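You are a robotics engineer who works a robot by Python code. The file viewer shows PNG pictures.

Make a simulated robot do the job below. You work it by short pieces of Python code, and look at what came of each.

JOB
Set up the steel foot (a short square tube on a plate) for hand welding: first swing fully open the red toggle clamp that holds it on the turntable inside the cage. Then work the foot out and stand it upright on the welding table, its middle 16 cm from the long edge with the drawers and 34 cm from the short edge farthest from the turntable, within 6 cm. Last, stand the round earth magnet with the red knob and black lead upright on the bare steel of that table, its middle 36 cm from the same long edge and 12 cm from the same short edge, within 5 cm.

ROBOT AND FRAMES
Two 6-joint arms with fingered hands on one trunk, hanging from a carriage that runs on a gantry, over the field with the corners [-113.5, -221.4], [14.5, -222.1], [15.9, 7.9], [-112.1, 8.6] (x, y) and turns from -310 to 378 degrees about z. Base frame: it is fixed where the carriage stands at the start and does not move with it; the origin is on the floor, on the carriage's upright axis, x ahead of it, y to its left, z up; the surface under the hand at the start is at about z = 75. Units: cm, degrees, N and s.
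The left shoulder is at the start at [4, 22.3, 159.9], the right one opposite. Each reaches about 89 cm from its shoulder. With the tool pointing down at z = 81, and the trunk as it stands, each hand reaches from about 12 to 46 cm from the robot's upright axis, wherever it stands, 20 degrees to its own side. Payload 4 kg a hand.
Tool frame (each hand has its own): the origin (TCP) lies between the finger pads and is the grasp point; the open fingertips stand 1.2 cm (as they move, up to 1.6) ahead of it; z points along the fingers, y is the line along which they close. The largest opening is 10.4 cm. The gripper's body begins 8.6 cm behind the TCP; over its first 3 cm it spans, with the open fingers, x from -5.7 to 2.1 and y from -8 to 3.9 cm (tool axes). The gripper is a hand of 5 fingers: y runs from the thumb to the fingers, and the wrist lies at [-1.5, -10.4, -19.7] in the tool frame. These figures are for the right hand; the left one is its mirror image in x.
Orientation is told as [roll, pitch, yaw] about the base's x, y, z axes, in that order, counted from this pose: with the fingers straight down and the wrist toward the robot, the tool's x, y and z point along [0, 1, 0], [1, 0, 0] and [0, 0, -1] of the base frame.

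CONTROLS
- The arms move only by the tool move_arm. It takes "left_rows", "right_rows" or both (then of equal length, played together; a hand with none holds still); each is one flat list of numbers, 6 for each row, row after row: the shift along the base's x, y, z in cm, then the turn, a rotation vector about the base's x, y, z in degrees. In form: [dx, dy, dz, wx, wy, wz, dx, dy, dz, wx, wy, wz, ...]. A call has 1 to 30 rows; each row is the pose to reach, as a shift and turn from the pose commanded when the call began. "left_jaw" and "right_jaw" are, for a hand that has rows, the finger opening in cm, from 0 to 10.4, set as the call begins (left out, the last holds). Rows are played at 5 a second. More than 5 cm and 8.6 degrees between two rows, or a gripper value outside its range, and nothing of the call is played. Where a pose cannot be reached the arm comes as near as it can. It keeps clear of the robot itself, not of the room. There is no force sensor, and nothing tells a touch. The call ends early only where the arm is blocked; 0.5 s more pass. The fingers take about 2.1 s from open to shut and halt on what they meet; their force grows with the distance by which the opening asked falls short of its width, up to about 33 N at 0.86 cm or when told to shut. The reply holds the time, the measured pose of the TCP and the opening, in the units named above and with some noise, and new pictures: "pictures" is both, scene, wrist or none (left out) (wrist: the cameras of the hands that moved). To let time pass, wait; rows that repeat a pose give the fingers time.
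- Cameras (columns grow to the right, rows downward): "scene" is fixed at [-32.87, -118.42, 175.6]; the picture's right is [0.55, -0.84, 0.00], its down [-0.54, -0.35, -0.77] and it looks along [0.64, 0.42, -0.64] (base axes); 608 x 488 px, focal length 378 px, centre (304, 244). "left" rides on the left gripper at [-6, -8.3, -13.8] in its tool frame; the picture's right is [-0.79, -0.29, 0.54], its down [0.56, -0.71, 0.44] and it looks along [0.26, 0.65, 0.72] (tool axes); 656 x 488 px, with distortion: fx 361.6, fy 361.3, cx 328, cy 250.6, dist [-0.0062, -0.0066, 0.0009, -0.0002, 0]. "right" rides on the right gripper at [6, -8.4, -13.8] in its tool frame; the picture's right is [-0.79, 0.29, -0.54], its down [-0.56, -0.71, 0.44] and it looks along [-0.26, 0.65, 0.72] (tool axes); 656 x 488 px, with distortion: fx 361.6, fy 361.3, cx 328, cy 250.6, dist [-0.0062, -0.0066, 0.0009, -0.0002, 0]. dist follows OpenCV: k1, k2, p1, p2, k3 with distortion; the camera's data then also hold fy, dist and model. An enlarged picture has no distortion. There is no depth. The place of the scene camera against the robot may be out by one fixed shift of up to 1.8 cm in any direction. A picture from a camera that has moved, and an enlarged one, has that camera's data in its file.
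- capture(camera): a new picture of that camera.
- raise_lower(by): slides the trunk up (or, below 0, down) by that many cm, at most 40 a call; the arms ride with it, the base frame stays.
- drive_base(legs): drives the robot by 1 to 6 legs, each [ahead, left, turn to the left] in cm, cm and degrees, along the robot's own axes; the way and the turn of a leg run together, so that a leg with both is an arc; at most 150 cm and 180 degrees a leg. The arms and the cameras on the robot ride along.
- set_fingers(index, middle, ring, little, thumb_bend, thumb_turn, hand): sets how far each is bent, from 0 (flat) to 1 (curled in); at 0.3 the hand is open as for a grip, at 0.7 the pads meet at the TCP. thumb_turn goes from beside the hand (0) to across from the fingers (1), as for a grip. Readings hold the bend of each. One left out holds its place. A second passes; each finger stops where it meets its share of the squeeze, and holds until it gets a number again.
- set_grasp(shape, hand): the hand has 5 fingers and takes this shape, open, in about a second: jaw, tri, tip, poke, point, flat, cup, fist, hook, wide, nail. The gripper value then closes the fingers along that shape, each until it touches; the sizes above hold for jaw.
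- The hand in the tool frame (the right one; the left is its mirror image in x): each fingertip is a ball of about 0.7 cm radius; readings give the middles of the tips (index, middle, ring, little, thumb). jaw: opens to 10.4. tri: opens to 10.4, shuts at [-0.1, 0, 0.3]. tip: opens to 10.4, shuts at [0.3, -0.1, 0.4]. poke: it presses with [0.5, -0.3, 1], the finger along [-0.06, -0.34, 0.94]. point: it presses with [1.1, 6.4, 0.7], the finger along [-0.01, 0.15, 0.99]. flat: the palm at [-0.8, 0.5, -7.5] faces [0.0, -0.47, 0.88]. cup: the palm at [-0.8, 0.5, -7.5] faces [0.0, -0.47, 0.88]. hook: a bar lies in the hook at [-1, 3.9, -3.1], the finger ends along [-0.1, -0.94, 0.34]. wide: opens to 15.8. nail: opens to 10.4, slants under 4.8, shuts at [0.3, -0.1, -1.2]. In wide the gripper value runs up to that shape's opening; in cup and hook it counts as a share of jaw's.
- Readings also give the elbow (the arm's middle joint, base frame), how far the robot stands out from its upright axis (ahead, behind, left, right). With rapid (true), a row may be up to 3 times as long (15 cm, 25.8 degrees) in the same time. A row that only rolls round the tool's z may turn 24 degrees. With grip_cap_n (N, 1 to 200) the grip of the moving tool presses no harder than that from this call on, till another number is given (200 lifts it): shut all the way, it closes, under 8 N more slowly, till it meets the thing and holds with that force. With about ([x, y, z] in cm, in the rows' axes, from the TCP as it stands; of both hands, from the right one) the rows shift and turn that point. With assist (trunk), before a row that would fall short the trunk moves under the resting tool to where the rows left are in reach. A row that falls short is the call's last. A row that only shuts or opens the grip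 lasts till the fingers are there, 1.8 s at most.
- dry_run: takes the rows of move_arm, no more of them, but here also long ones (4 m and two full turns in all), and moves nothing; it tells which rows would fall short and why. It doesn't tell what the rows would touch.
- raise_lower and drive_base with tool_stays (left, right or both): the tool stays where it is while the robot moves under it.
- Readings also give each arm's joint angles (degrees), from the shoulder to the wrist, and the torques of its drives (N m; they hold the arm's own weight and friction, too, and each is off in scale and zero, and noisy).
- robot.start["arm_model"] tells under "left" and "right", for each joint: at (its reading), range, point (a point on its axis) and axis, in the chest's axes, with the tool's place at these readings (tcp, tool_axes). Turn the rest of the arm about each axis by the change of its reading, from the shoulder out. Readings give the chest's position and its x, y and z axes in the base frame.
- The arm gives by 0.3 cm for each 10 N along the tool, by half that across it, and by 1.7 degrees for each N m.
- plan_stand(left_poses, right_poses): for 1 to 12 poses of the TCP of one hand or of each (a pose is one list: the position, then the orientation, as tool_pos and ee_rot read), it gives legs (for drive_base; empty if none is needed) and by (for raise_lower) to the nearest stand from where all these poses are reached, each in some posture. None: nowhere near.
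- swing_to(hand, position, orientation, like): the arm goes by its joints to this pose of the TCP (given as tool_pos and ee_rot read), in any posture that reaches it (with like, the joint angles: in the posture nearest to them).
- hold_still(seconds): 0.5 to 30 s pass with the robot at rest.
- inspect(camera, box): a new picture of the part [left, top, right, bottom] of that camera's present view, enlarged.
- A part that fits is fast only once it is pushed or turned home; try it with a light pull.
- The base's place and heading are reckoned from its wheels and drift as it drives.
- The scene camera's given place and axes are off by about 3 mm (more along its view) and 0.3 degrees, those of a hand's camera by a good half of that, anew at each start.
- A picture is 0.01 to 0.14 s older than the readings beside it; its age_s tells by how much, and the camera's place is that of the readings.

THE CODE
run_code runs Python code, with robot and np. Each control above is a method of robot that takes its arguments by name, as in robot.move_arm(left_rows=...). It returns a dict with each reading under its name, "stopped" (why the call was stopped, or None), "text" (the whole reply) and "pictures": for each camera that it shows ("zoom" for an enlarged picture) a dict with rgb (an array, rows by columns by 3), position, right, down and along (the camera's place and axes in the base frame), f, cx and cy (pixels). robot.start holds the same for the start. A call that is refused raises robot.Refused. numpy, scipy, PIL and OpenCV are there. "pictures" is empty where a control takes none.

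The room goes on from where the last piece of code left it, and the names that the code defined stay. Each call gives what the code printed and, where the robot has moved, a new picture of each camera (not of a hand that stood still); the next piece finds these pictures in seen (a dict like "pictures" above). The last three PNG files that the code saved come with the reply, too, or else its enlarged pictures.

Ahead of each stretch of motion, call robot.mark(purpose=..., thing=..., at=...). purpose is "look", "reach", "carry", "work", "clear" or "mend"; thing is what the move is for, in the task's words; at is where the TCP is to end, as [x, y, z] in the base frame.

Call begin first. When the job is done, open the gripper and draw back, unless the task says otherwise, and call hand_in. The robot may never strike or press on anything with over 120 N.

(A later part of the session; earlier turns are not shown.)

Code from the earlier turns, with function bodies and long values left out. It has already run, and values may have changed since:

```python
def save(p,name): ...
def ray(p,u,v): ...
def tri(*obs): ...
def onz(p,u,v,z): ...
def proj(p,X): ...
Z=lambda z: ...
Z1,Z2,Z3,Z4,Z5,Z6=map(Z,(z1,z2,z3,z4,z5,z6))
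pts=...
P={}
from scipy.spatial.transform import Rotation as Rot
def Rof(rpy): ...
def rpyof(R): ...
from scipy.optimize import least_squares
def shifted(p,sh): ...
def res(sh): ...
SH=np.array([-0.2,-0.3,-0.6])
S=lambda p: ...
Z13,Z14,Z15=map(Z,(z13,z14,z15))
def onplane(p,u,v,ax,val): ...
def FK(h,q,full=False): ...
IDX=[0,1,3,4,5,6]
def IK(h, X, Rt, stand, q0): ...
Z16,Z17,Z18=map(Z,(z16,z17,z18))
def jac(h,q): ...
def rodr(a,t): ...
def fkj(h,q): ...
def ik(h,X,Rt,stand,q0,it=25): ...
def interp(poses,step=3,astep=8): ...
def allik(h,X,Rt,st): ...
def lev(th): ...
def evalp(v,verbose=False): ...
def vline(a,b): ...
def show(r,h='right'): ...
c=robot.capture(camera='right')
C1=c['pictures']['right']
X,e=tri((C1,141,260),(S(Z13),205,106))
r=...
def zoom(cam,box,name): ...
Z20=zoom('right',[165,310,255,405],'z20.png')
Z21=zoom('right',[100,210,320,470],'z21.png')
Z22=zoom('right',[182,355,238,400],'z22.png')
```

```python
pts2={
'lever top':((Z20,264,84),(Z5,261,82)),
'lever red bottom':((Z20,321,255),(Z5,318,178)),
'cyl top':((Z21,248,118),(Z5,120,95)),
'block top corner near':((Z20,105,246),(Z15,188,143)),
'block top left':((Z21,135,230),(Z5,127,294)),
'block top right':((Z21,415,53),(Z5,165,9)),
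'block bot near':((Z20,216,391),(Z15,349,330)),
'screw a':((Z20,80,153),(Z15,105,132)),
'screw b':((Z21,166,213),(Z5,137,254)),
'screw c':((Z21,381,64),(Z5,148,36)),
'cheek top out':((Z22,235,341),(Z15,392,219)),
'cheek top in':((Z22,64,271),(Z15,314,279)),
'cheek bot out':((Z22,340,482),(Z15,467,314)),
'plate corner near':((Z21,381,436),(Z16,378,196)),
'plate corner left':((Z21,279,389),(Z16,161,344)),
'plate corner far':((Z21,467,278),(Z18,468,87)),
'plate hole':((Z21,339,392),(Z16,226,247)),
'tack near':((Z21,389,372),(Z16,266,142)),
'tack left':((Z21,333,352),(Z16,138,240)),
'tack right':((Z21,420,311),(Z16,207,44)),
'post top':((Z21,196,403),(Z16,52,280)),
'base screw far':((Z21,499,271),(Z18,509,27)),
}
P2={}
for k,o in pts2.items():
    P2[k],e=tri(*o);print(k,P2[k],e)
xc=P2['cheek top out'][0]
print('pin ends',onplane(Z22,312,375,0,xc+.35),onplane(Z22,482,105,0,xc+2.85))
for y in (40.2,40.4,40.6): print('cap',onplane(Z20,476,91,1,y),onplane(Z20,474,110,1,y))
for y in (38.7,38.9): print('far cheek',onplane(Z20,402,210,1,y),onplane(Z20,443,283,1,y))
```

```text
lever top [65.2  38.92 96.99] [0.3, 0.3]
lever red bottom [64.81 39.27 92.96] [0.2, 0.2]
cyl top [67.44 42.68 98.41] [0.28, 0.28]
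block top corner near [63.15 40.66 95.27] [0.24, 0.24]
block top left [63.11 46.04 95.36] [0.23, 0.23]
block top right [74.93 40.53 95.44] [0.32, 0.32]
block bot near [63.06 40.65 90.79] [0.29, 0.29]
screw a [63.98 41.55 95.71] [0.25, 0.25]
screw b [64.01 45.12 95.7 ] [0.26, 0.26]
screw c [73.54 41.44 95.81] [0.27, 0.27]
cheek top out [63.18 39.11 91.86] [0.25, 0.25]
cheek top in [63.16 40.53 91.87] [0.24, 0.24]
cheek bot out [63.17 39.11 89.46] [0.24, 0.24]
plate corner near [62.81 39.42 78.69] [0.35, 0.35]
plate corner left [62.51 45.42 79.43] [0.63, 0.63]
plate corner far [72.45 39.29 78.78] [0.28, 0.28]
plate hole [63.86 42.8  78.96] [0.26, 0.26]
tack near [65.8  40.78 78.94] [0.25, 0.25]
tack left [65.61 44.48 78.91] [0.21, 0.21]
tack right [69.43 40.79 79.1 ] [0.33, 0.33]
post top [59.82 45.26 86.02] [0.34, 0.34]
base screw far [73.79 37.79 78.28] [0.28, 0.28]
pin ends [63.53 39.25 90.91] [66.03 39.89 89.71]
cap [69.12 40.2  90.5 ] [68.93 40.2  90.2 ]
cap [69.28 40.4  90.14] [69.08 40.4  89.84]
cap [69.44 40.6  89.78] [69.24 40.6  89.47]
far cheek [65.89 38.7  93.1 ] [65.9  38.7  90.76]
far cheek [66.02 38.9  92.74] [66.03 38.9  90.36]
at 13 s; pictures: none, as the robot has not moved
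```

```python
names={'lever top':'lever top','cyl top':'cyl top','block top corner near':'block top corner near','block top left':'block top corner left','block top right':'block top corner right','screw a':'screw a','screw b':'screw b','screw c':'screw c','plate corner near':'plate corner near','plate corner far':'plate corner far','plate hole':'plate hole near','tack near':'tack near','tack left':'tack left','tack right':'tack right','post top':'post top','base screw far':'base screw far','cheek top out':'cheek near top'}
# joint fit: points, shift of the right camera's frame (x,y,z,yaw)
def rs(v):
    t=v[:3];yw=v[3];sh=v[4:7];r=[]
    Rz=rodr([0,0,1],np.radians(yw))
    for i,(k2,k1) in enumerate(names.items()):
        X=v[7+3*i:10+3*i]
        (pr,u,w),(pl,u2,w2)=pts2[k2]
        o,d=ray(pr,u,w);Xn=Rz@(X-[66,42,0])+[66,42,0]+t;r+=list(np.cross(Xn-o,d)/.04)
        o,d=ray(pl,u2,w2);r+=list(np.cross(X-o,d)/.05)
        ps_,u3,w3=pts[k1][0];o,d=ray(shifted(ps_,sh),u3,w3);r+=list(np.cross(X-o,d)/.1)
    r+=list((sh-SH)/.7)+[t[0]/.7,t[1]/.7,t[2]/.2,yw/.5]
    return np.array(r)
v0=np.r_[0,0,0,0,SH,np.concatenate([P[k] for k in names.values()])]
f=least_squares(rs,v0,loss='soft_l1');print(f.x[:7],np.sqrt(np.mean(f.fun**2)))
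Rz=rodr([0,0,1],np.radians(f.x[3]))
Q={k:(Rz@(f.x[7+3*i:10+3*i]-[66,42,0])+[66,42,0]+f.x[:3]) for i,k in enumerate(names)}
for k,X in Q.items():print(k,X)
xc=Q['cheek top out'][0];yc=Q['cheek top out'][1]
print('cheek',[onplane(Z22,*uv,0,xc) for uv in[(235,341),(64,271),(340,482)]])
print('pin near end',onplane(Z22,312,375,0,xc+.35))
pz=onplane(Z22,312,375,0,xc+.35)
print('pin far end',onplane(Z22,482,105,1,pz[1]),onplane(Z22,482,105,2,pz[2]))
xl=Q['lever top'][0]
print('red bottom',onplane(Z20,321,255,0,xl),'far cheek',onplane(Z20,402,210,1,yc),onplane(Z20,443,283,1,yc))
o=np.array(Z20['position']);print('handle dia',110/Z20['f']*((Q['lever top']-o)@Z20['along']))
```

```text
[ 0.16  0.51  0.21  0.24  0.13 -0.41 -1.37] 0.5728036062543579
lever top [65.39 39.25 96.96]
cyl top [67.69 43.08 98.32]
block top corner near [63.31 40.98 95.24]
block top left [63.27 46.41 95.31]
block top right [75.34 40.95 95.29]
screw a [64.15 41.89 95.67]
screw b [64.17 45.49 95.65]
screw c [73.93 41.86 95.65]
plate corner near [62.9  39.7  78.79]
plate corner far [72.62 39.59 78.77]
plate hole [63.99 43.1  78.91]
tack near [65.92 41.06 78.96]
tack left [65.72 44.77 78.93]
tack right [69.62 41.11 79.02]
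post top [59.94 45.57 86.03]
base screw far [73.99 38.1  78.19]
cheek top out [63.34 39.4  91.84]
cheek [array([63.34, 39.46, 91.72]), array([63.34, 40.94, 91.62]), array([63.34, 39.48, 89.22])]
pin near end [63.69 39.62 90.21]
pin far end [65.87 39.62 90.22] [65.87 39.62 90.21]
red bottom [65.39 40.36 91.46] far cheek [66.34 39.4  91.84] [66.35 39.4  89.37]
handle dia 1.4190010843483796
at 13 s; pictures: none, as the robot has not moved
```

```python
CMD={}
def sync(r,h='right'): CMD[h]=(np.array(r[h+'_tool_pos'],float),Rof(r[h+'_ee_rot']))
def rows_of(h,poses):
    X0,Ra=CMD[h];out=[]
    for X,R in poses: out+=list(np.array(X)-X0)+list(np.degrees(Rot.from_matrix(R@Ra.T).as_rotvec()))
    return [round(float(a),3) for a in out]
def go(h,poses,jaw=None,**kw):
    a={h+'_rows':rows_of(h,poses)}
    if jaw is not None:a[h+'_jaw']=jaw
    r=robot.move_arm(**a,**kw)
    if r['stopped'] is None: CMD[h]=(np.array(poses[-1][0],float),poses[-1][1])
    X,R=poses[-1]
    print('err',np.array(r[h+'_tool_pos'])-X,np.degrees(Rot.from_matrix(Rof(r[h+'_ee_rot'])@R.T).as_rotvec()))
    show(r,h);return r
def dry(h,poses): print(robot.dry_run(**{h+'_rows':rows_of(h,poses)})['text'])
def curve(h,way,n,ease=True):
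    # smooth path from the commanded pose through way (list of (X,R)), n rows
    from scipy.interpolate import PchipInterpolator
    W=[CMD[h]]+[(np.array(X,float),R) for X,R in way];Ra=W[0][1]
    V=np.array([np.r_[X,Rot.from_matrix(R@Ra.T).as_rotvec()] for X,R in W])
    d=np.r_[0,np.cumsum([max(np.linalg.norm(b[:3]-a[:3]),np.degrees(np.linalg.norm(b[3:]-a[3:]))*.5,1e-3) for a,b in zip(V[:-1],V[1:])])]
    f=PchipInterpolator(d/d[-1],V);t=np.arange(1,n+1)/n
    if ease:t=.5*t+.5*(3*t**2-2*t**3)
    return [(v[:3],Rot.from_rotvec(v[3:]).as_matrix()@Ra) for v in f(t)]
sync(r)
PIV=np.array([65.25,39.65,90.25]);G=np.array([65.27,39.38,95.85])
Rg=Rof([33,0,3]);Xg=G-Rg@np.array([-0.1,0,0.35])
ps_=curve('right',[(Xg-3.5*Rg[:,2]+[0,-.6,0],Rg),(Xg,Rg)],10)
dry('right',ps_)
r=go('right',ps_,jaw=3.6)
Z23=zoom('right',[180,170,420,400],'z23.png')
```

```text
every row is in reach
right fingertips at the last pose, as now bent (base frame): [[71.0, 40.7, 96.4], [71.2, 39.0, 95.2], [64.8, 34.1, 99.3], [64.6, 32.4, 99.0], [59.3, 39.2, 95.9]]
err [-0.19  0.02 -0.06] [ 0.11 -0.09  0.1 ]
stopped None t 15.1
  right_tool_pos [65.09, 39.29, 96.14]
  right_ee_rot [33.1, -0.1, 3.1]
  right_opening 3.56
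  right_joint angles [32.2, -13.9, 0.0, 90.3, -16.5, -74.6, 50.1]
  right_joint torques [16.37, -4.58, -0.25, 6.95, -1.03, 0.81, 0.11]
  right_bend [0.56, 0.56, 0.95, 0.96, 0.57, 1.0]
  right_fingertips [[0.83, 2.46, 0.4], [-0.98, 2.44, 0.36], [-2.58, -0.75, -5.52], [-4.17, -1.04, -6.19], [0.0, -2.59, 0.35]]
  right_elbow [31.27, 12.57, 97.41]
  robot x, y, heading [3.85, 6.27, 42.3]
  chest position [3.85, 6.23, 124.0]
  stands out [71.4, 14.3, 53.5, 29.0]
at 15 s; pictures: scene, right, z23.png
```

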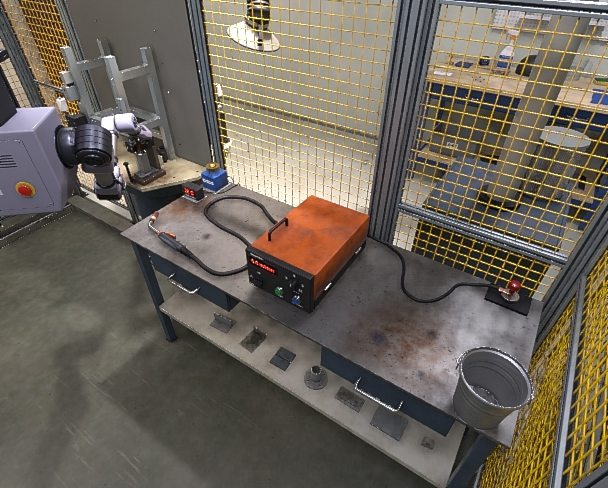

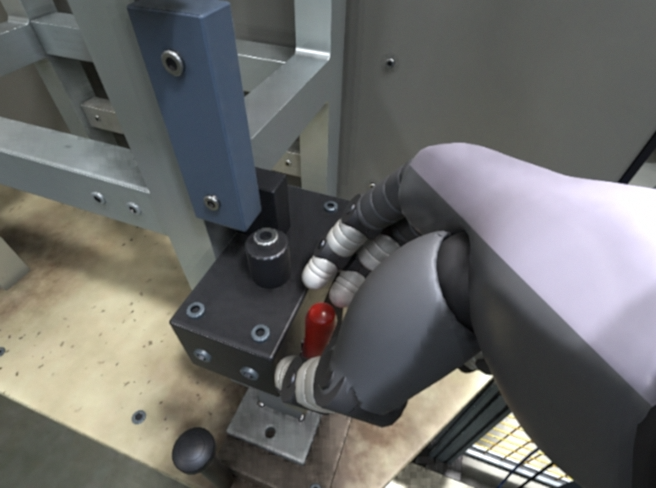

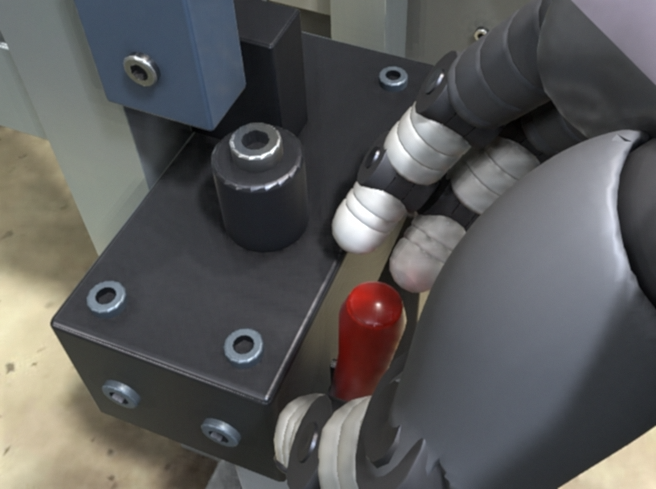

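```python
def tipsW(r,h='right'): return [np.array(r[h+'_tool_pos'])+Rof(r[h+'_ee_rot'])@np.array(t) for t in r[h+'_fingertips']]
for X in tipsW(r): print(X,proj(Z23,X))
for k,uv in {'lever top':(376,304),'cyl top':(255,140),'block top corner near':(268,402),'block top left':(51,324),'screw a':(243,344),'screw b':(106,295),'screw c':(394,76)}.items():
    print(k,tri(pts2[k][0],(Z23,*uv)),Q[k],proj(Z23,Q[k]),uv)
```

```text
[67.5  40.34 96.26] [373.9 232. ]
[67.56 38.8  95.31] [432.7 271.4]
[64.62 34.08 99.35] [660.9 350.9]
[64.42 32.37 99.05] [758.3 402.4]
[62.49 39.34 95.84] [332.9 443.6]
lever top (array([65.54, 39.56, 96.49]), [0.05, 0.05]) [65.39 39.25 96.96] [387.6 299.6] (376, 304)
cyl top (array([67.95, 43.56, 97.84]), [0.02, 0.02]) [67.69 43.08 98.32] [266.3 137.3] (255, 140)
block top corner near (array([63.37, 41.31, 94.68]), [0.07, 0.07]) [63.31 40.98 95.24] [278.7 394.9] (268, 402)
block top left (array([63.45, 47.23, 94.4 ]), [0.06, 0.06]) [63.27 46.41 95.31] [ 64.3 318.1] (51, 324)
screw a (array([64.32, 42.39, 94.97]), [0.04, 0.04]) [64.15 41.89 95.67] [256.2 339.8] (243, 344)
screw b (array([64.36, 46.13, 94.93]), [0.04, 0.04]) [64.17 45.49 95.65] [117.4 291. ] (106, 295)
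screw c (array([74.22, 42.17, 95.24]), [0.02, 0.02]) [73.93 41.86 95.65] [400.6  73.5] (394, 76)
at 15 s; pictures: none, as the robot has not moved
```

```python
robot.mark(purpose='work',thing='red toggle clamp',at=[65.3,34.5,92.3])
Xg2=CMD['right'][0]+[0.25,-0.05,-0.35]
r=go('right',[(Xg2,Rg)]*4,jaw=0,grip_cap_n=24)
PIV=np.array([65.3,39.68,90.0])
G0=Xg2+Rg@np.array([-0.1,0,0.35]);arm0=G0-PIV;print(arm0)
def levpose(th,roll=None):
    if roll is None: roll=33+th*0.36
    R=Rof([roll,0,3+min(th,90)/90*4]);g=PIV+rodr([1,0,0],np.radians(th))@arm0
    return (g-R@np.array([-0.1,0,0.35]),R)
if 0.6<r['right_opening']<1.8:
    r=go('right',[levpose(t) for t in (3,8,15,23,32,41,50,58,65)])
Z24=zoom('right',[200,200,420,440],'z24.png')
Z25=zoom('scene',[118,126,172,190],'z25.png')
```

```text
err [-0.19  0.15 -0.12] [ 0.11 -0.09  0.1 ]
stopped None t 16.4
  right_tool_pos [65.34, 39.37, 95.73]
  right_ee_rot [33.1, -0.1, 3.1]
  right_opening 0.46
  right_joint angles [32.1, -13.6, 0.0, 90.0, -16.3, -74.0, 50.3]
  right_joint torques [16.66, -3.66, -0.14, 6.48, -0.81, 0.56, 0.04]
  right_bend [0.67, 0.67, 0.95, 0.96, 0.66, 1.0]
  right_fingertips [[0.59, 0.89, 0.46], [-1.0, 1.0, 0.47], [-2.58, -0.75, -5.52], [-4.17, -1.04, -6.19], [0.01, -1.47, 0.45]]
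  right_elbow [31.58, 12.21, 97.21]
  robot x, y, heading [3.85, 6.27, 42.3]
  chest position [3.86, 6.23, 124.0]
  stands out [70.5, 14.3, 53.5, 29.0]
[ 0.22 -0.35  5.5 ]
at 16 s; pictures: scene, right, z24.png, z25.png
```

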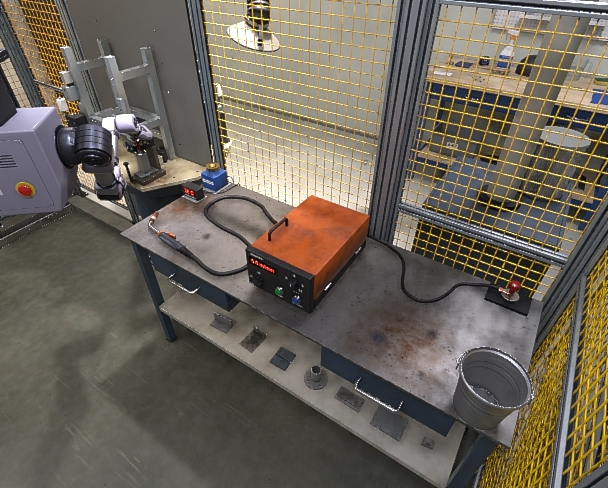

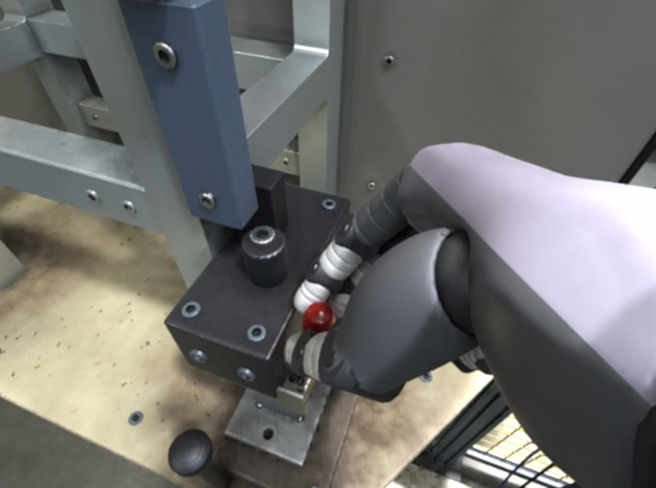

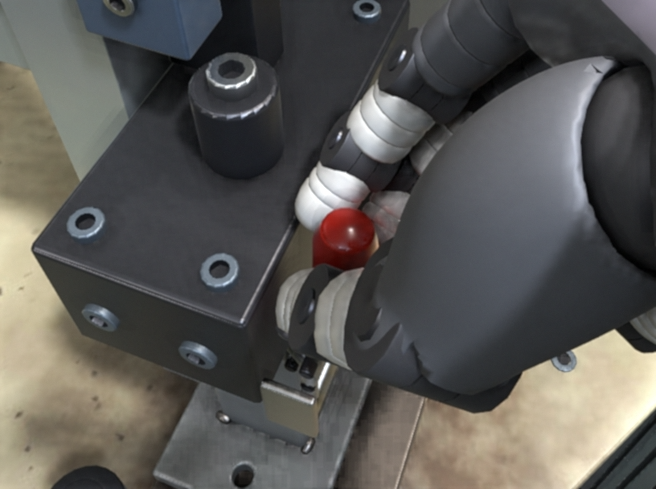

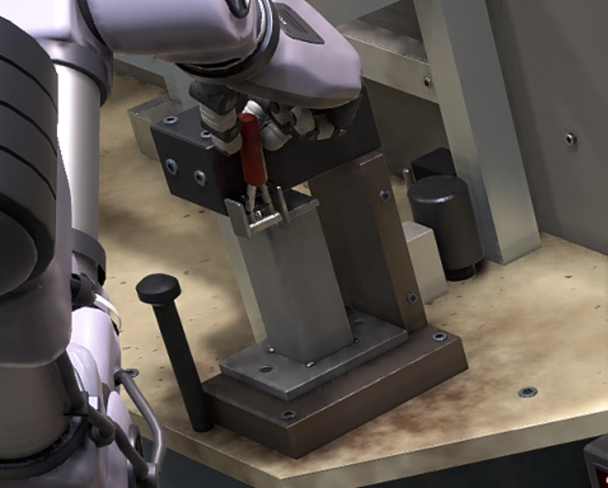

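```python
r=go('right',[levpose(t) for t in (3,8,15,23,32,41,50,58,65)])
Z24=zoom('right',[200,200,420,440],'z24.png')
Z25=zoom('scene',[118,126,172,190],'z25.png')
```

```text
err [-0.28  0.19 -0.02] [ 0.31 -0.07 -0.19]
stopped None t 18.7
  right_tool_pos [65.26, 34.5, 92.26]
  right_ee_rot [56.7, -0.1, 5.7]
  right_opening 0.31
  right_joint angles [15.5, -0.2, 0.0, 101.6, 12.2, -54.1, 56.0]
  right_joint torques [12.12, 1.72, -0.11, 6.09, -1.42, 0.73, -0.02]
  right_bend [0.72, 0.68, 1.0, 1.0, 0.67, 1.0]
  right_fingertips [[0.65, 0.25, 0.11], [-1.0, 1.0, 0.47], [-2.64, -0.41, -6.58], [-4.31, -0.71, -6.95], [0.05, -1.01, 0.13]]
  right_elbow [30.7, 0.76, 91.75]
  robot x, y, heading [3.85, 6.27, 42.3]
  chest position [3.95, 6.36, 124.01]
  stands out [67.0, 14.3, 53.6, 32.6]
at 19 s; pictures: scene, right, z24.png, z25.png
```

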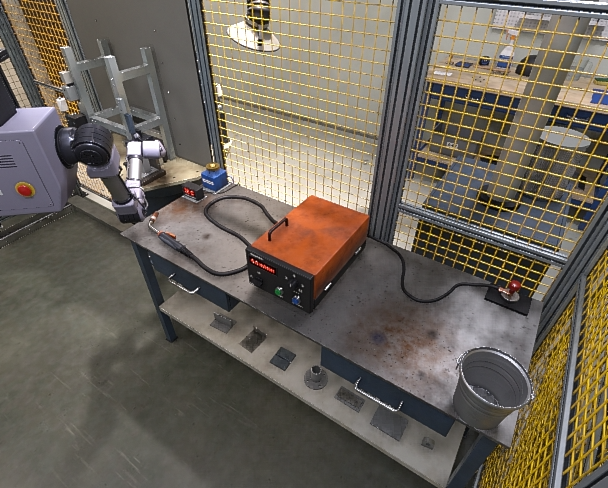

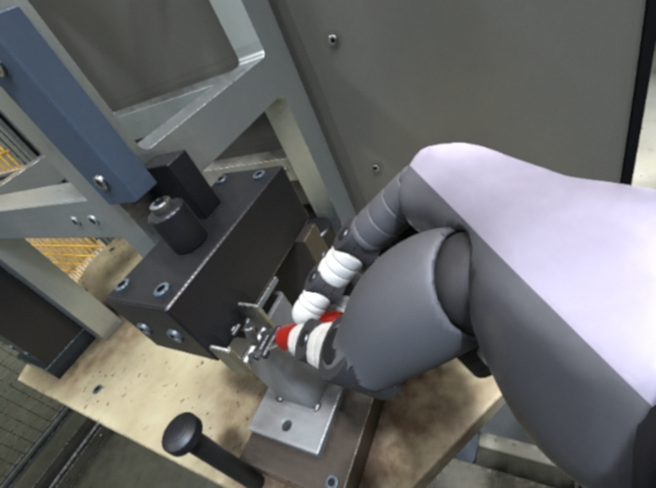

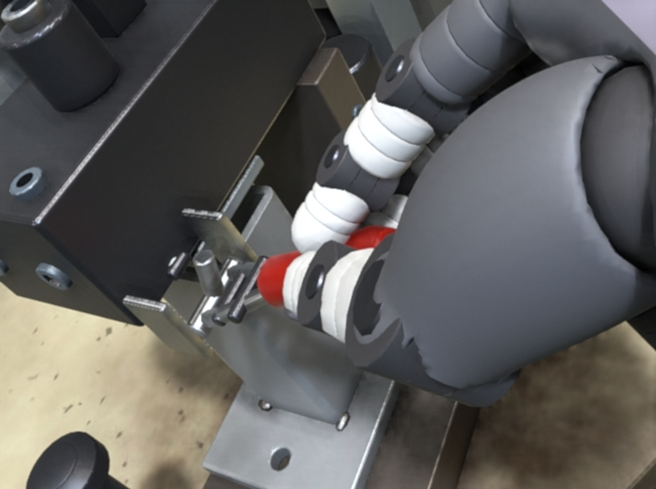

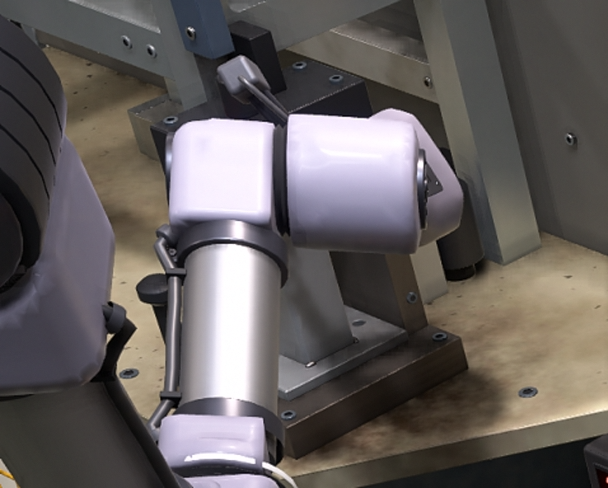

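```python
Z26=zoom('right',[205,270,345,385],'z26.png')
def fixcam(p):
    q=dict(p);q['position']=np.array(p['position'])+0.25*np.array(p['right'])+0.13*np.array(p['down']);return q
for X in tipsW(r): print(X,proj(Z26,X),proj(fixcam(Z26),X))
for th in (0,40,65,80,90,110):
    print(th,[proj(fixcam(Z26),PIV+rodr([1,0,0],np.radians(th))@(arm0*k/5.5)) for k in (0,2.5,5.5,6.8)])
```

```text
[65.46 34.97 92.74] [479.5 186.9] [456.8 175.1]
[66.27 34.44 91.17] [596.7 215.9] [575.4 204.8]
[65.54 27.54 93.67] [1194.1  205. ] [1163.4  189.1]
[65.37 26.29 92.47] [1371.8  326.3] [1341.1  310.3]
[64.24 34.54 92.23] [486.1 314.1] [462.5 301.8]
0 [array([248.7, 272.3]), array([166.5, 155.3]), array([ 48.8, -12.5]), array([-10.3, -96.7])]
40 [array([248.7, 272.3]), array([286.9, 200.9]), array([344.5,  93.3]), array([374.8,  36.6])]
65 [array([248.7, 272.3]), array([357.4, 248.9]), array([516.3, 214.5]), array([597.7, 197. ])]
80 [array([248.7, 272.3]), array([389. , 279.1]), array([586.6, 288.7]), array([684.3, 293.4])]
90 [array([248.7, 272.3]), array([404.1, 298.3]), array([616.1, 333.7]), array([718.2, 350.8])]
110 [array([248.7, 272.3]), array([418.5, 331.5]), array([634.1, 406.5]), array([731.8, 440.6])]
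at 19 s; pictures: z26.png
```

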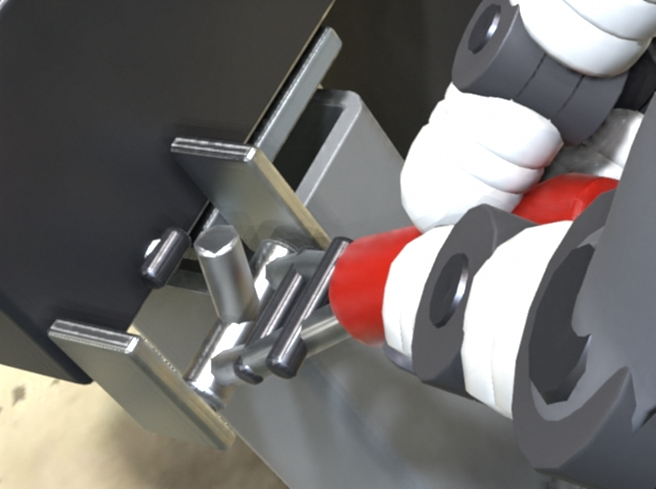

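```python
print('pivot',tri((fixcam(Z26),245,321),(fixcam(Z22),397,240)))
print('cheek top out',tri((fixcam(Z26),127,351),(fixcam(Z22),235,341)),'in',tri((fixcam(Z26),50,331),(fixcam(Z22),64,271)),'bot',tri((fixcam(Z26),223,449),(fixcam(Z22),340,482)))
print('far cheek top out',tri((fixcam(Z26),248,158),(fixcam(Z20),400,215)))
def force(r,r0,h='right'):
    q=np.array(r[h+'_joint angles']);J=fkj(h,q)[2][:3]/100
    dt=(np.array(r[h+'_joint torques'])-np.array(r0[h+'_joint torques']))[IDX]
    F=np.linalg.lstsq(J.T,dt,rcond=None)[0]
    return rodr([0,0,1],np.radians(r['robot x, y, heading'][2]))@F
r65=r
r=go('right',[levpose(t) for t in (71,77,83)])
print('F',force(r,r65))
Z27=zoom('right',[205,270,345,385],'z27.png')
for th in (65,80,90,110):
    print(th,[proj(fixcam(Z27),PIV+rodr([1,0,0],np.radians(th))@(arm0*k/5.5)) for k in (0,2.5,5.5,6.8)])
```

```text
pivot (array([64.85, 39.66, 89.59]), [0.06, 0.06])
cheek top out (array([63.3 , 39.27, 91.52]), [0.08, 0.08]) in (array([63.31, 40.7 , 91.5 ]), [0.05, 0.05]) bot (array([63.24, 39.17, 89.27]), [0.08, 0.08])
far cheek top out (array([66.3 , 39.36, 91.39]), [0.09, 0.09])
err [-0.02  0.42  1.28] [ 1.67 -0.31 -0.08]
stopped None t 19.7
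  right_tool_pos [65.53, 34.33, 91.85]
  right_ee_rot [64.5, -0.5, 6.6]
  right_opening 0.21
  right_joint angles [12.8, 2.7, 0.0, 100.5, 21.0, -45.1, 55.8]
  right_joint torques [0.03, 4.71, 0.11, -5.2, -2.94, -2.68, -0.77]
  right_bend [0.72, 0.7, 1.0, 1.0, 0.67, 1.0]
  right_fingertips [[0.61, 0.11, 0.03], [-1.05, 0.7, 0.44], [-2.64, -0.41, -6.58], [-4.31, -0.71, -6.95], [0.2, -1.09, 0.24]]
  right_elbow [31.04, -1.38, 91.46]
  robot x, y, heading [3.84, 6.27, 42.3]
  chest position [4.0, 6.4, 124.04]
  stands out [66.9, 14.2, 53.5, 34.5]
F [  7.42  -1.38 -22.38]
65 [array([265.9, 286.3]), array([354.7, 251.3]), array([486.9, 199.1]), array([555.7, 172. ])]
80 [array([265.9, 286.3]), array([391.1, 281.4]), array([571.7, 274.3]), array([663. , 270.7])]
90 [array([265.9, 286.3]), array([409.9, 301.1]), array([612. , 321.8]), array([711.6, 332. ])]
110 [array([265.9, 286.3]), array([432.3, 336.3]), array([650.4, 401.8]), array([751.8, 432.3])]
at 20 s; pictures: scene, right, z27.png
```

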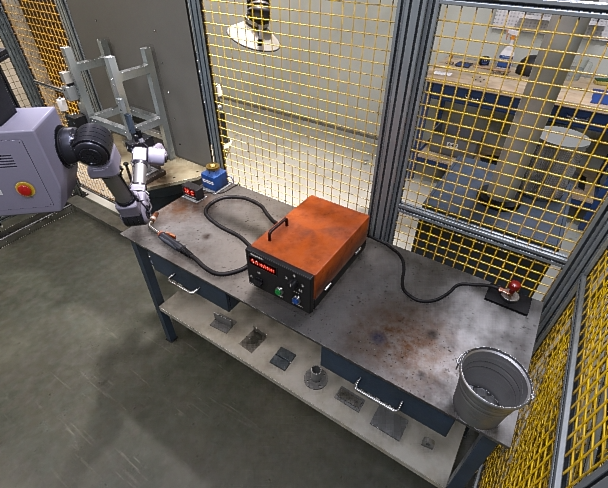

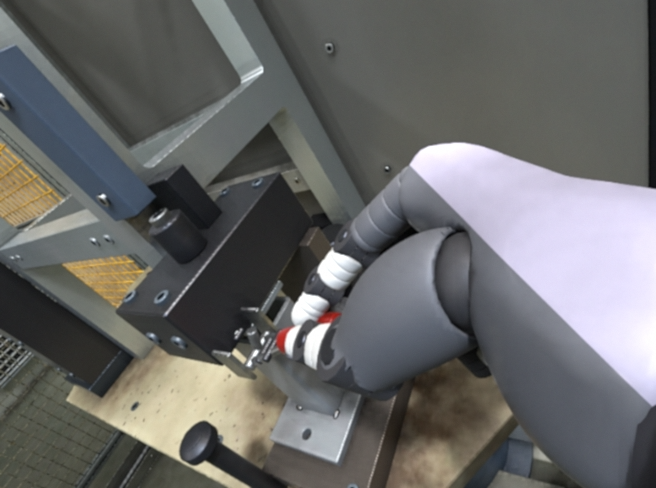

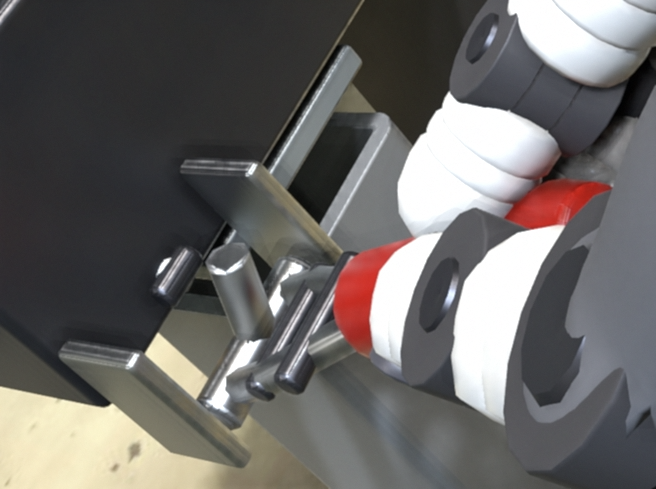

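```python
F=fixcam
for p,uv,e1,e2 in ((Z26,(358,95),(127,351),(223,449)),(Z27,(388,116),(133,365),(243,467))):
    print('cheek',onplane(F(p),*e1,0,63.3),onplane(F(p),*e2,0,63.3))
    for y in (40.6,40.8,41.0): print('  tube top',onplane(F(p),*uv,1,y))
print('pad',onplane(F(Z27),348,46,1,40.7),onplane(F(Z27),362,66,1,40.7))
print('pad closed',onplane(F(Z20),476,91,1,40.7),onplane(F(Z20),474,110,1,40.7))
print('red base', onplane(F(Z26),357,290,0,65.0),onplane(F(Z27),360,303,0,65.0))
Z28=zoom('right',[240,340,400,488],'z28.png')
Z29=zoom('right',[200,220,360,400],'z29.png')
```

```text
cheek [63.3  39.49 91.33] [63.3  39.52 88.9 ]
  tube top [69.19 40.6  88.95]
  tube top [69.34 40.8  88.74]
  tube top [69.49 41.   88.54]
cheek [63.3  39.54 91.3 ] [63.3  39.72 88.77]
  tube top [69.14 40.6  88.87]
  tube top [69.27 40.8  88.71]
  tube top [69.4  41.   88.54]
pad [69.48 40.7  90.18] [69.44 40.7  89.75]
pad closed [69.73 40.7  89.03] [69.52 40.7  88.71]
red base [65.   37.29 90.62] [65.   37.41 90.37]
at 20 s; pictures: z28.png, z29.png
```

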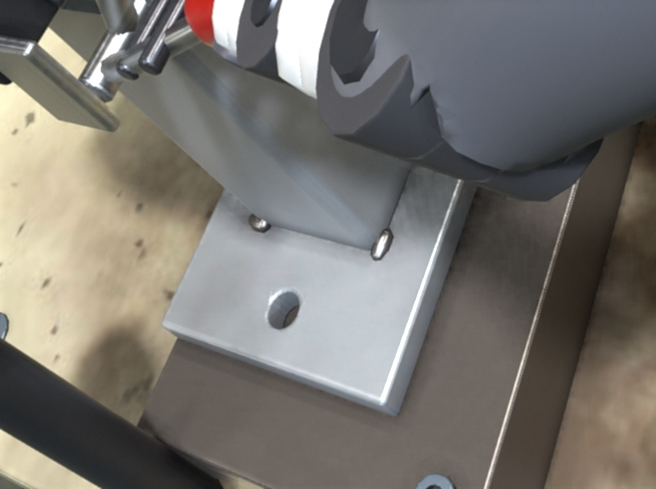

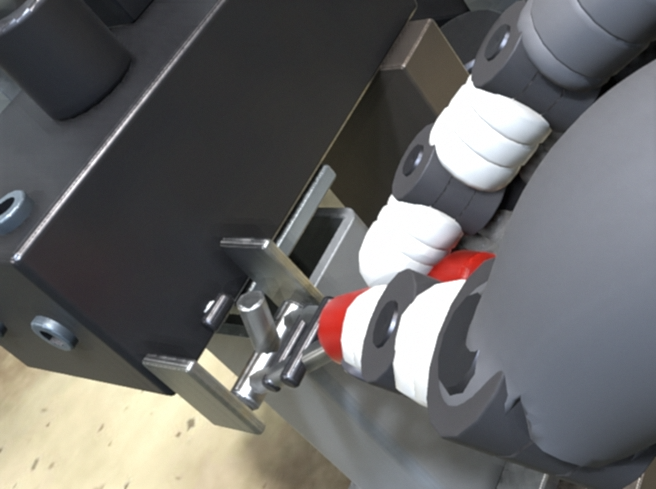

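```python
Rf=Rof([75,0,5]);Xf=np.array([67.55,42.8,84.4])
Xpre=Xf-7.0*Rf[:,2]
a=levpose(69)
ps_=[levpose(75),a,(a[0]+[0,-.1,.05],a[1]),(a[0]+[0,-.3,0.05],a[1])]
keep=CMD['right'];CMD['right']=ps_[-1]
ps_+=curve('right',[(np.array([66.0,33.6,89.2]),Rof([66,0,6])),(np.array([67.6,34.4,86.9]),Rof([73,0,5])),(Xpre,Rf)],9)
CMD['right']=keep
q=r['right_joint angles'];st=(3.85,6.27,42.3,124)
for X,R in ps_+[(Xf,Rf),(Xf+[0,-8,0],Rf),(Xf+[0,-14,0],Rf)]:
    q,e,mar,sv,pp=ik('right',X,R,st,q);print(X,q.round(0),round(sv,1),pp[3].round(0))
robot.mark(purpose='reach',thing='steel foot',at=Xf.tolist())
r=go('right',ps_,jaw=6.0)
Z30=zoom('right',[150,130,430,420],'z30.png')
Z31=zoom('right',[190,200,340,330],'z31.png')
```

```text
[65.55 34.03 91.35] [ 14.   2.   0. 100.  17. -50.  56.] 8.7 [31. -1. 91.]
[65.55 34.18 91.92] [ 15.   1.   0. 101.  14. -53.  56.] 9.0 [31.  0. 92.]
[65.55 34.08 91.97] [ 15.   1.   0. 101.  15. -53.  56.] 9.0 [31.  0. 92.]
[65.55 33.88 91.97] [ 15.   1.   0. 101.  15. -53.  56.] 9.0 [31. -0. 92.]
[65.56 33.76 91.49] [ 14.   2.   0. 101.  16. -51.  56.] 8.8 [31. -1. 91.]
[65.64 33.66 90.83] [ 13.   2.   0. 100.  18. -47.  56.] 8.4 [31. -1. 91.]
[65.79 33.61 90.05] [ 12.   3.   0.  99.  21. -44.  55.] 7.9 [31. -2. 91.]
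[66.   33.6  89.19] [ 12.   4.   0.  97.  25. -40.  54.] 7.3 [31. -3. 91.]
[66.49 33.73 88.27] [ 12.   5.   0.  94.  28. -35.  53.] 6.5 [31. -3. 91.]
[67.18 34.07 87.41] [ 12.   5.   0.  91.  33. -31.  51.] 5.7 [31. -3. 91.]
[67.68 34.51 86.8 ] [ 13.   5.   0.  88.  36. -28.  48.] 5.1 [32. -3. 91.]
[67.97 35.31 86.42] [ 14.   5.   0.  85.  39. -27.  46.] 4.8 [32. -2. 92.]
[68.14 36.06 86.21] [ 15.   4.   0.  84.  40. -26.  44.] 4.6 [32. -1. 92.]
[67.55 42.8  84.4 ] [ 23.  -2.   0.  70.  40. -20.  37.] 3.6 [33.  4. 94.]
[67.55 34.8  84.4 ] [ 13.   5.   0.  84.  44. -24.  41.] 4.2 [32. -3. 91.]
[67.55 28.8  84.4 ] [  6.  13.   0.  91.  50. -24.  43.] 4.1 [32. -9. 91.]
err [ 0.09  0.07 -0.19] [-0.29 -0.13 -0.  ]
stopped None t 22.7
  right_tool_pos [68.23, 36.13, 86.02]
  right_ee_rot [74.7, -0.1, 5.0]
  right_opening 5.72
  right_joint angles [15.3, 4.2, 0.0, 83.3, 40.1, -25.6, 44.1]
  right_joint torques [14.53, 0.71, -0.43, 7.7, -0.67, 0.8, 0.06]
  right_bend [0.48, 0.47, 0.95, 0.96, 0.49, 1.0]
  right_fingertips [[0.95, 3.53, 0.36], [-0.92, 3.68, 0.4], [-2.53, -0.62, -5.56], [-4.24, -1.05, -6.18], [-0.03, -3.87, 0.36]]
  right_elbow [32.35, -1.11, 91.9]
  robot x, y, heading [3.85, 6.27, 42.3]
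  chest position [4.0, 6.33, 124.01]
  stands out [72.0, 14.3, 53.5, 35.8]
at 23 s; pictures: scene, right, z30.png, z31.png
```

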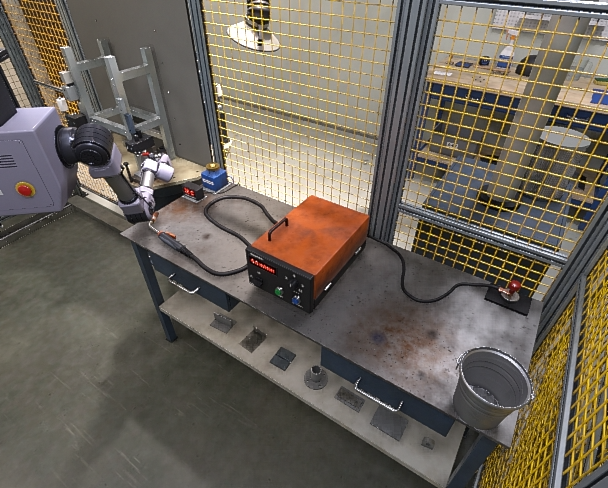

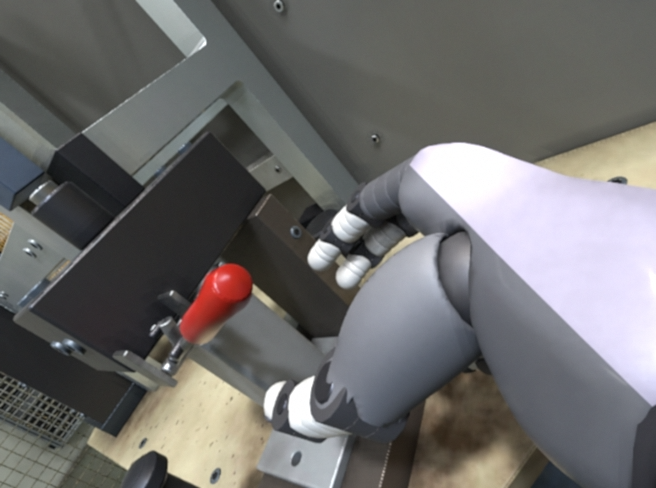

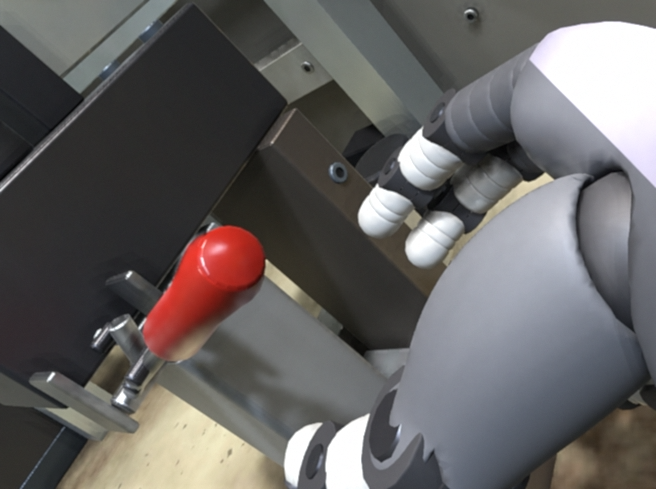

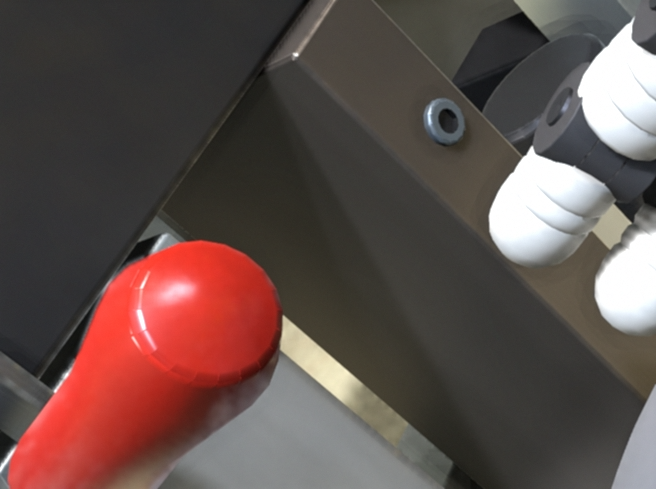

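```python
Z32=zoom('right',[100,300,230,410],'z32.png')
Z33=zoom('right',[230,360,400,488],'z33.png')
print('post corner',tri((F(Z31),295,58),(F(Z29),403,66)))
print('lever end',onplane(F(Z31),208,310,0,65.4))
for k,X in {'tube -x-y top':(65.5,40.9,88.65),'tube +x-y top':(69.4,40.9,88.65),'tube -x-y mid':(65.5,40.9,83),'tube +x-y mid':(69.4,40.9,83),'tube -x+y top':(65.5,44.9,88.65),'tube -x+y mid':(65.5,44.9,84)}.items(): print(k,proj(F(Z30),X),proj(F(Z32),X))
```

```text
post corner (array([73.41, 40.69, 89.75]), [0.05, 0.05])
lever end [65.4  32.93 91.61]
tube -x-y top [163.  361.3] [447.7 196.8]
tube +x-y top [232.5 254.7] [630.5 -83.7]
tube -x-y mid [299.2 455.4] [806.  444.2]
tube +x-y mid [346.7 350.9] [930.8 169.2]
tube -x+y top [108.5 365.7] [304.2 208.3]
tube -x+y mid [214.  434.7] [581.9 389.8]
at 23 s; pictures: z32.png, z33.png
```

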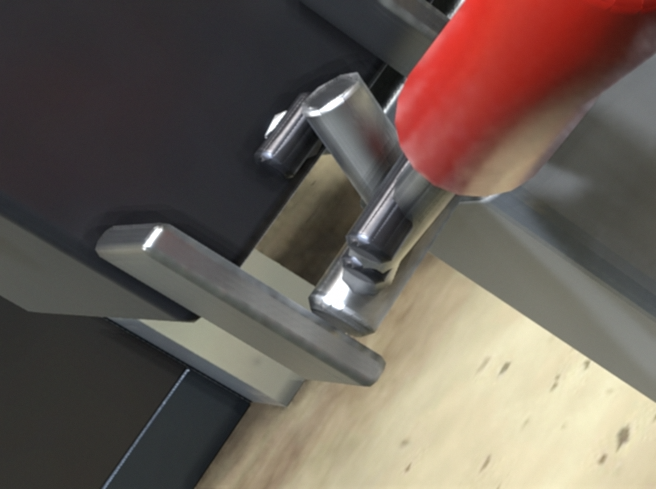

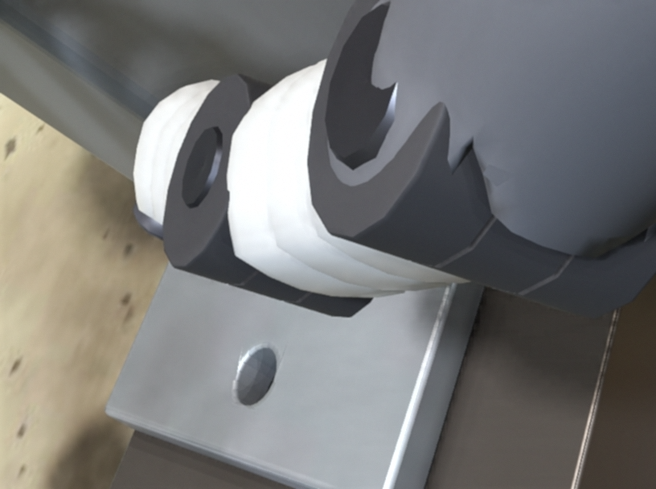

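```python
print('cheek bot',onplane(F(Z32),368,386,0,63.3),'top',onplane(F(Z32),143,250,0,63.3))
print('tube corner',onplane(F(Z32),482,199,1,40.9),onplane(F(Z32),482,199,0,65.6))
print('tube +x edge',onplane(F(Z31),283,352,1,40.9),onplane(F(Z31),440,488,1,40.9),'back edge',onplane(F(Z32),430,255,1,44.8),onplane(F(Z32),655,408,1,44.8))
Xf=np.array([67.5,42.7,84.5])
r=go('right',curve('right',[(Xf+[0.1,-3,0.7],Rf),(Xf,Rf)],6))
Z34=zoom('right',[150,150,430,440],'z34.png')
for X in tipsW(r): print(X)
```

```text
cheek bot [63.3  39.32 88.89] top [63.3  39.34 91.28]
tube corner [65.68 40.9  88.31] [65.6  40.61 88.42]
tube +x edge [69.59 40.9  87.26] [69.56 40.9  83.68] back edge [65.83 44.8  86.96] [65.8  44.8  82.89]
err [ 0.43 -2.34 -0.16] [-0.91 -1.56 -3.31]
stopped None t 24.3
  right_tool_pos [67.93, 40.36, 84.34]
  right_ee_rot [74.0, -1.5, 1.7]
  right_opening 5.73
  right_joint angles [20.7, -2.7, 0.0, 72.8, 31.6, -18.2, 44.2]
  right_joint torques [21.7, -14.09, -0.02, 5.51, 1.32, -1.42, 0.0]
  right_bend [0.47, 0.51, 0.95, 0.96, 0.49, 1.0]
  right_fingertips [[0.94, 3.71, 0.4], [-1.0, 3.17, 0.24], [-2.53, -0.62, -5.56], [-4.24, -1.05, -6.18], [-0.03, -3.87, 0.36]]
  right_elbow [31.71, 3.83, 92.88]
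  robot x, y, heading [3.84, 6.23, 42.3]
  chest position [3.8, 5.61, 124.15]
  stands out [74.4, 14.8, 53.0, 31.1]
[71.6  41.11 85.23]
[71.13 40.41 83.4 ]
[67.51 34.3  83.42]
[67.15 33.22 81.94]
[64.06 40.58 84.11]
at 24 s; pictures: scene, right, left, z34.png
```

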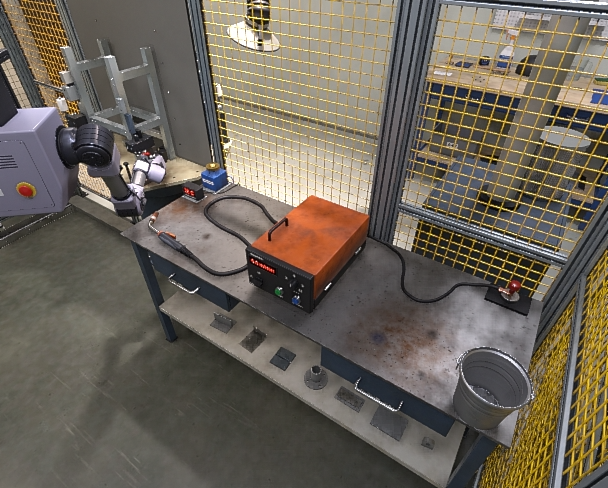

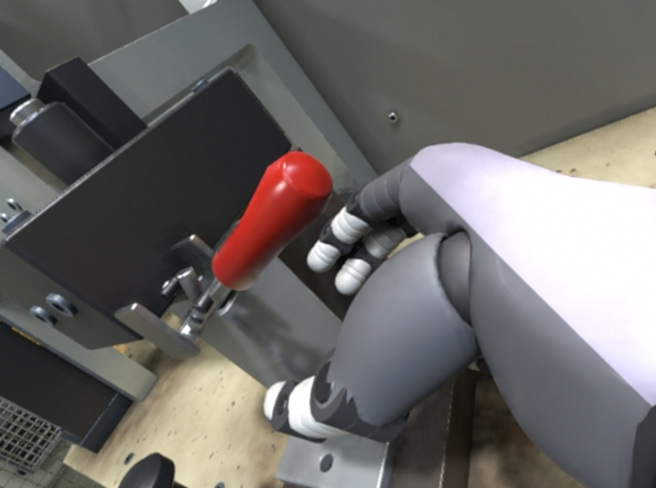

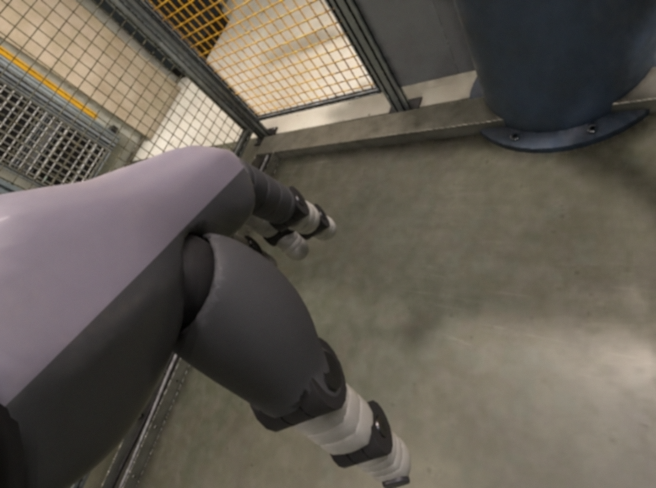

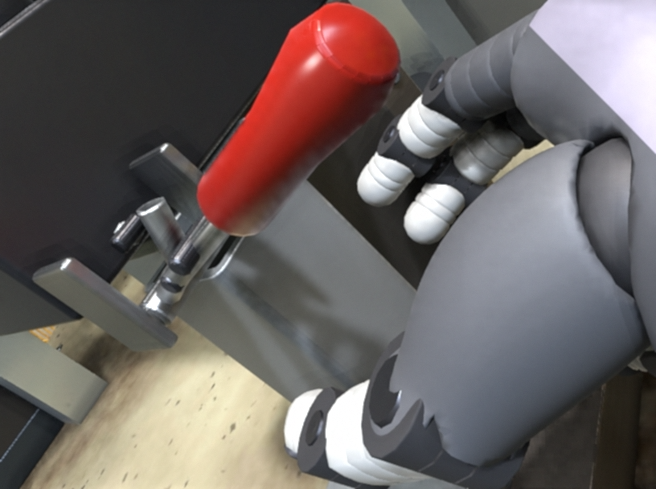

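```python
rb=r
print(force(r,{'right_joint torques':[15.5,-1,-0.4,7.7,-0.67,0.8,0.06]}))
for uv in [(295,58),(500,255),(640,395)]: print('post front edge',onplane(F(Z31),*uv,1,40.69))
for uv in [(165,215),(480,488)]: print('post back edge',onplane(F(Z31),*uv,0,73.4))
Z35=zoom('right',[290,190,420,320],'z35.png')
Z36=zoom('scene',[122,140,178,192],'z36.png')
Z37=zoom('right',[260,380,520,488],'z37.png')
for X in tipsW(r): print(X,proj(F(Z35),X),proj(S(Z36),X-[.6,.5,-.6]))
for X in [(73.4,40.7,89),(73.4,40.7,85),(73.4,40.7,82),(69.57,40.9,85),(69.57,40.9,82)]: print(X,proj(F(Z35),X))
```

```text
[ 6.04 36.96 -8.05]
post front edge [73.48 40.69 89.75]
post front edge [73.56 40.69 84.76]
post front edge [73.54 40.69 80.66]
post back edge [73.4  47.21 88.04]
post back edge [73.4  47.22 78.5 ]
[71.6  41.11 85.23] [205.4 250.5] [318.9 168.4]
[71.13 40.41 83.4 ] [307.8 348.4] [329.4 206.2]
[67.51 34.3  83.42] [683.4 509.8] [352.2 263.3]
[67.15 33.22 81.94] [858.2 620.5] [367.6 296.9]
[64.06 40.58 84.11] [ 68.3 802.5] [215.6 246.7]
(73.4, 40.7, 89) [104.6 -33.5]
(73.4, 40.7, 85) [275.2 169.2]
(73.4, 40.7, 82) [385.4 300.1]
(69.57, 40.9, 85) [176.  366.5]
(69.57, 40.9, 82) [306.1 499.9]
at 24 s; pictures: z35.png, z36.png, z37.png
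```

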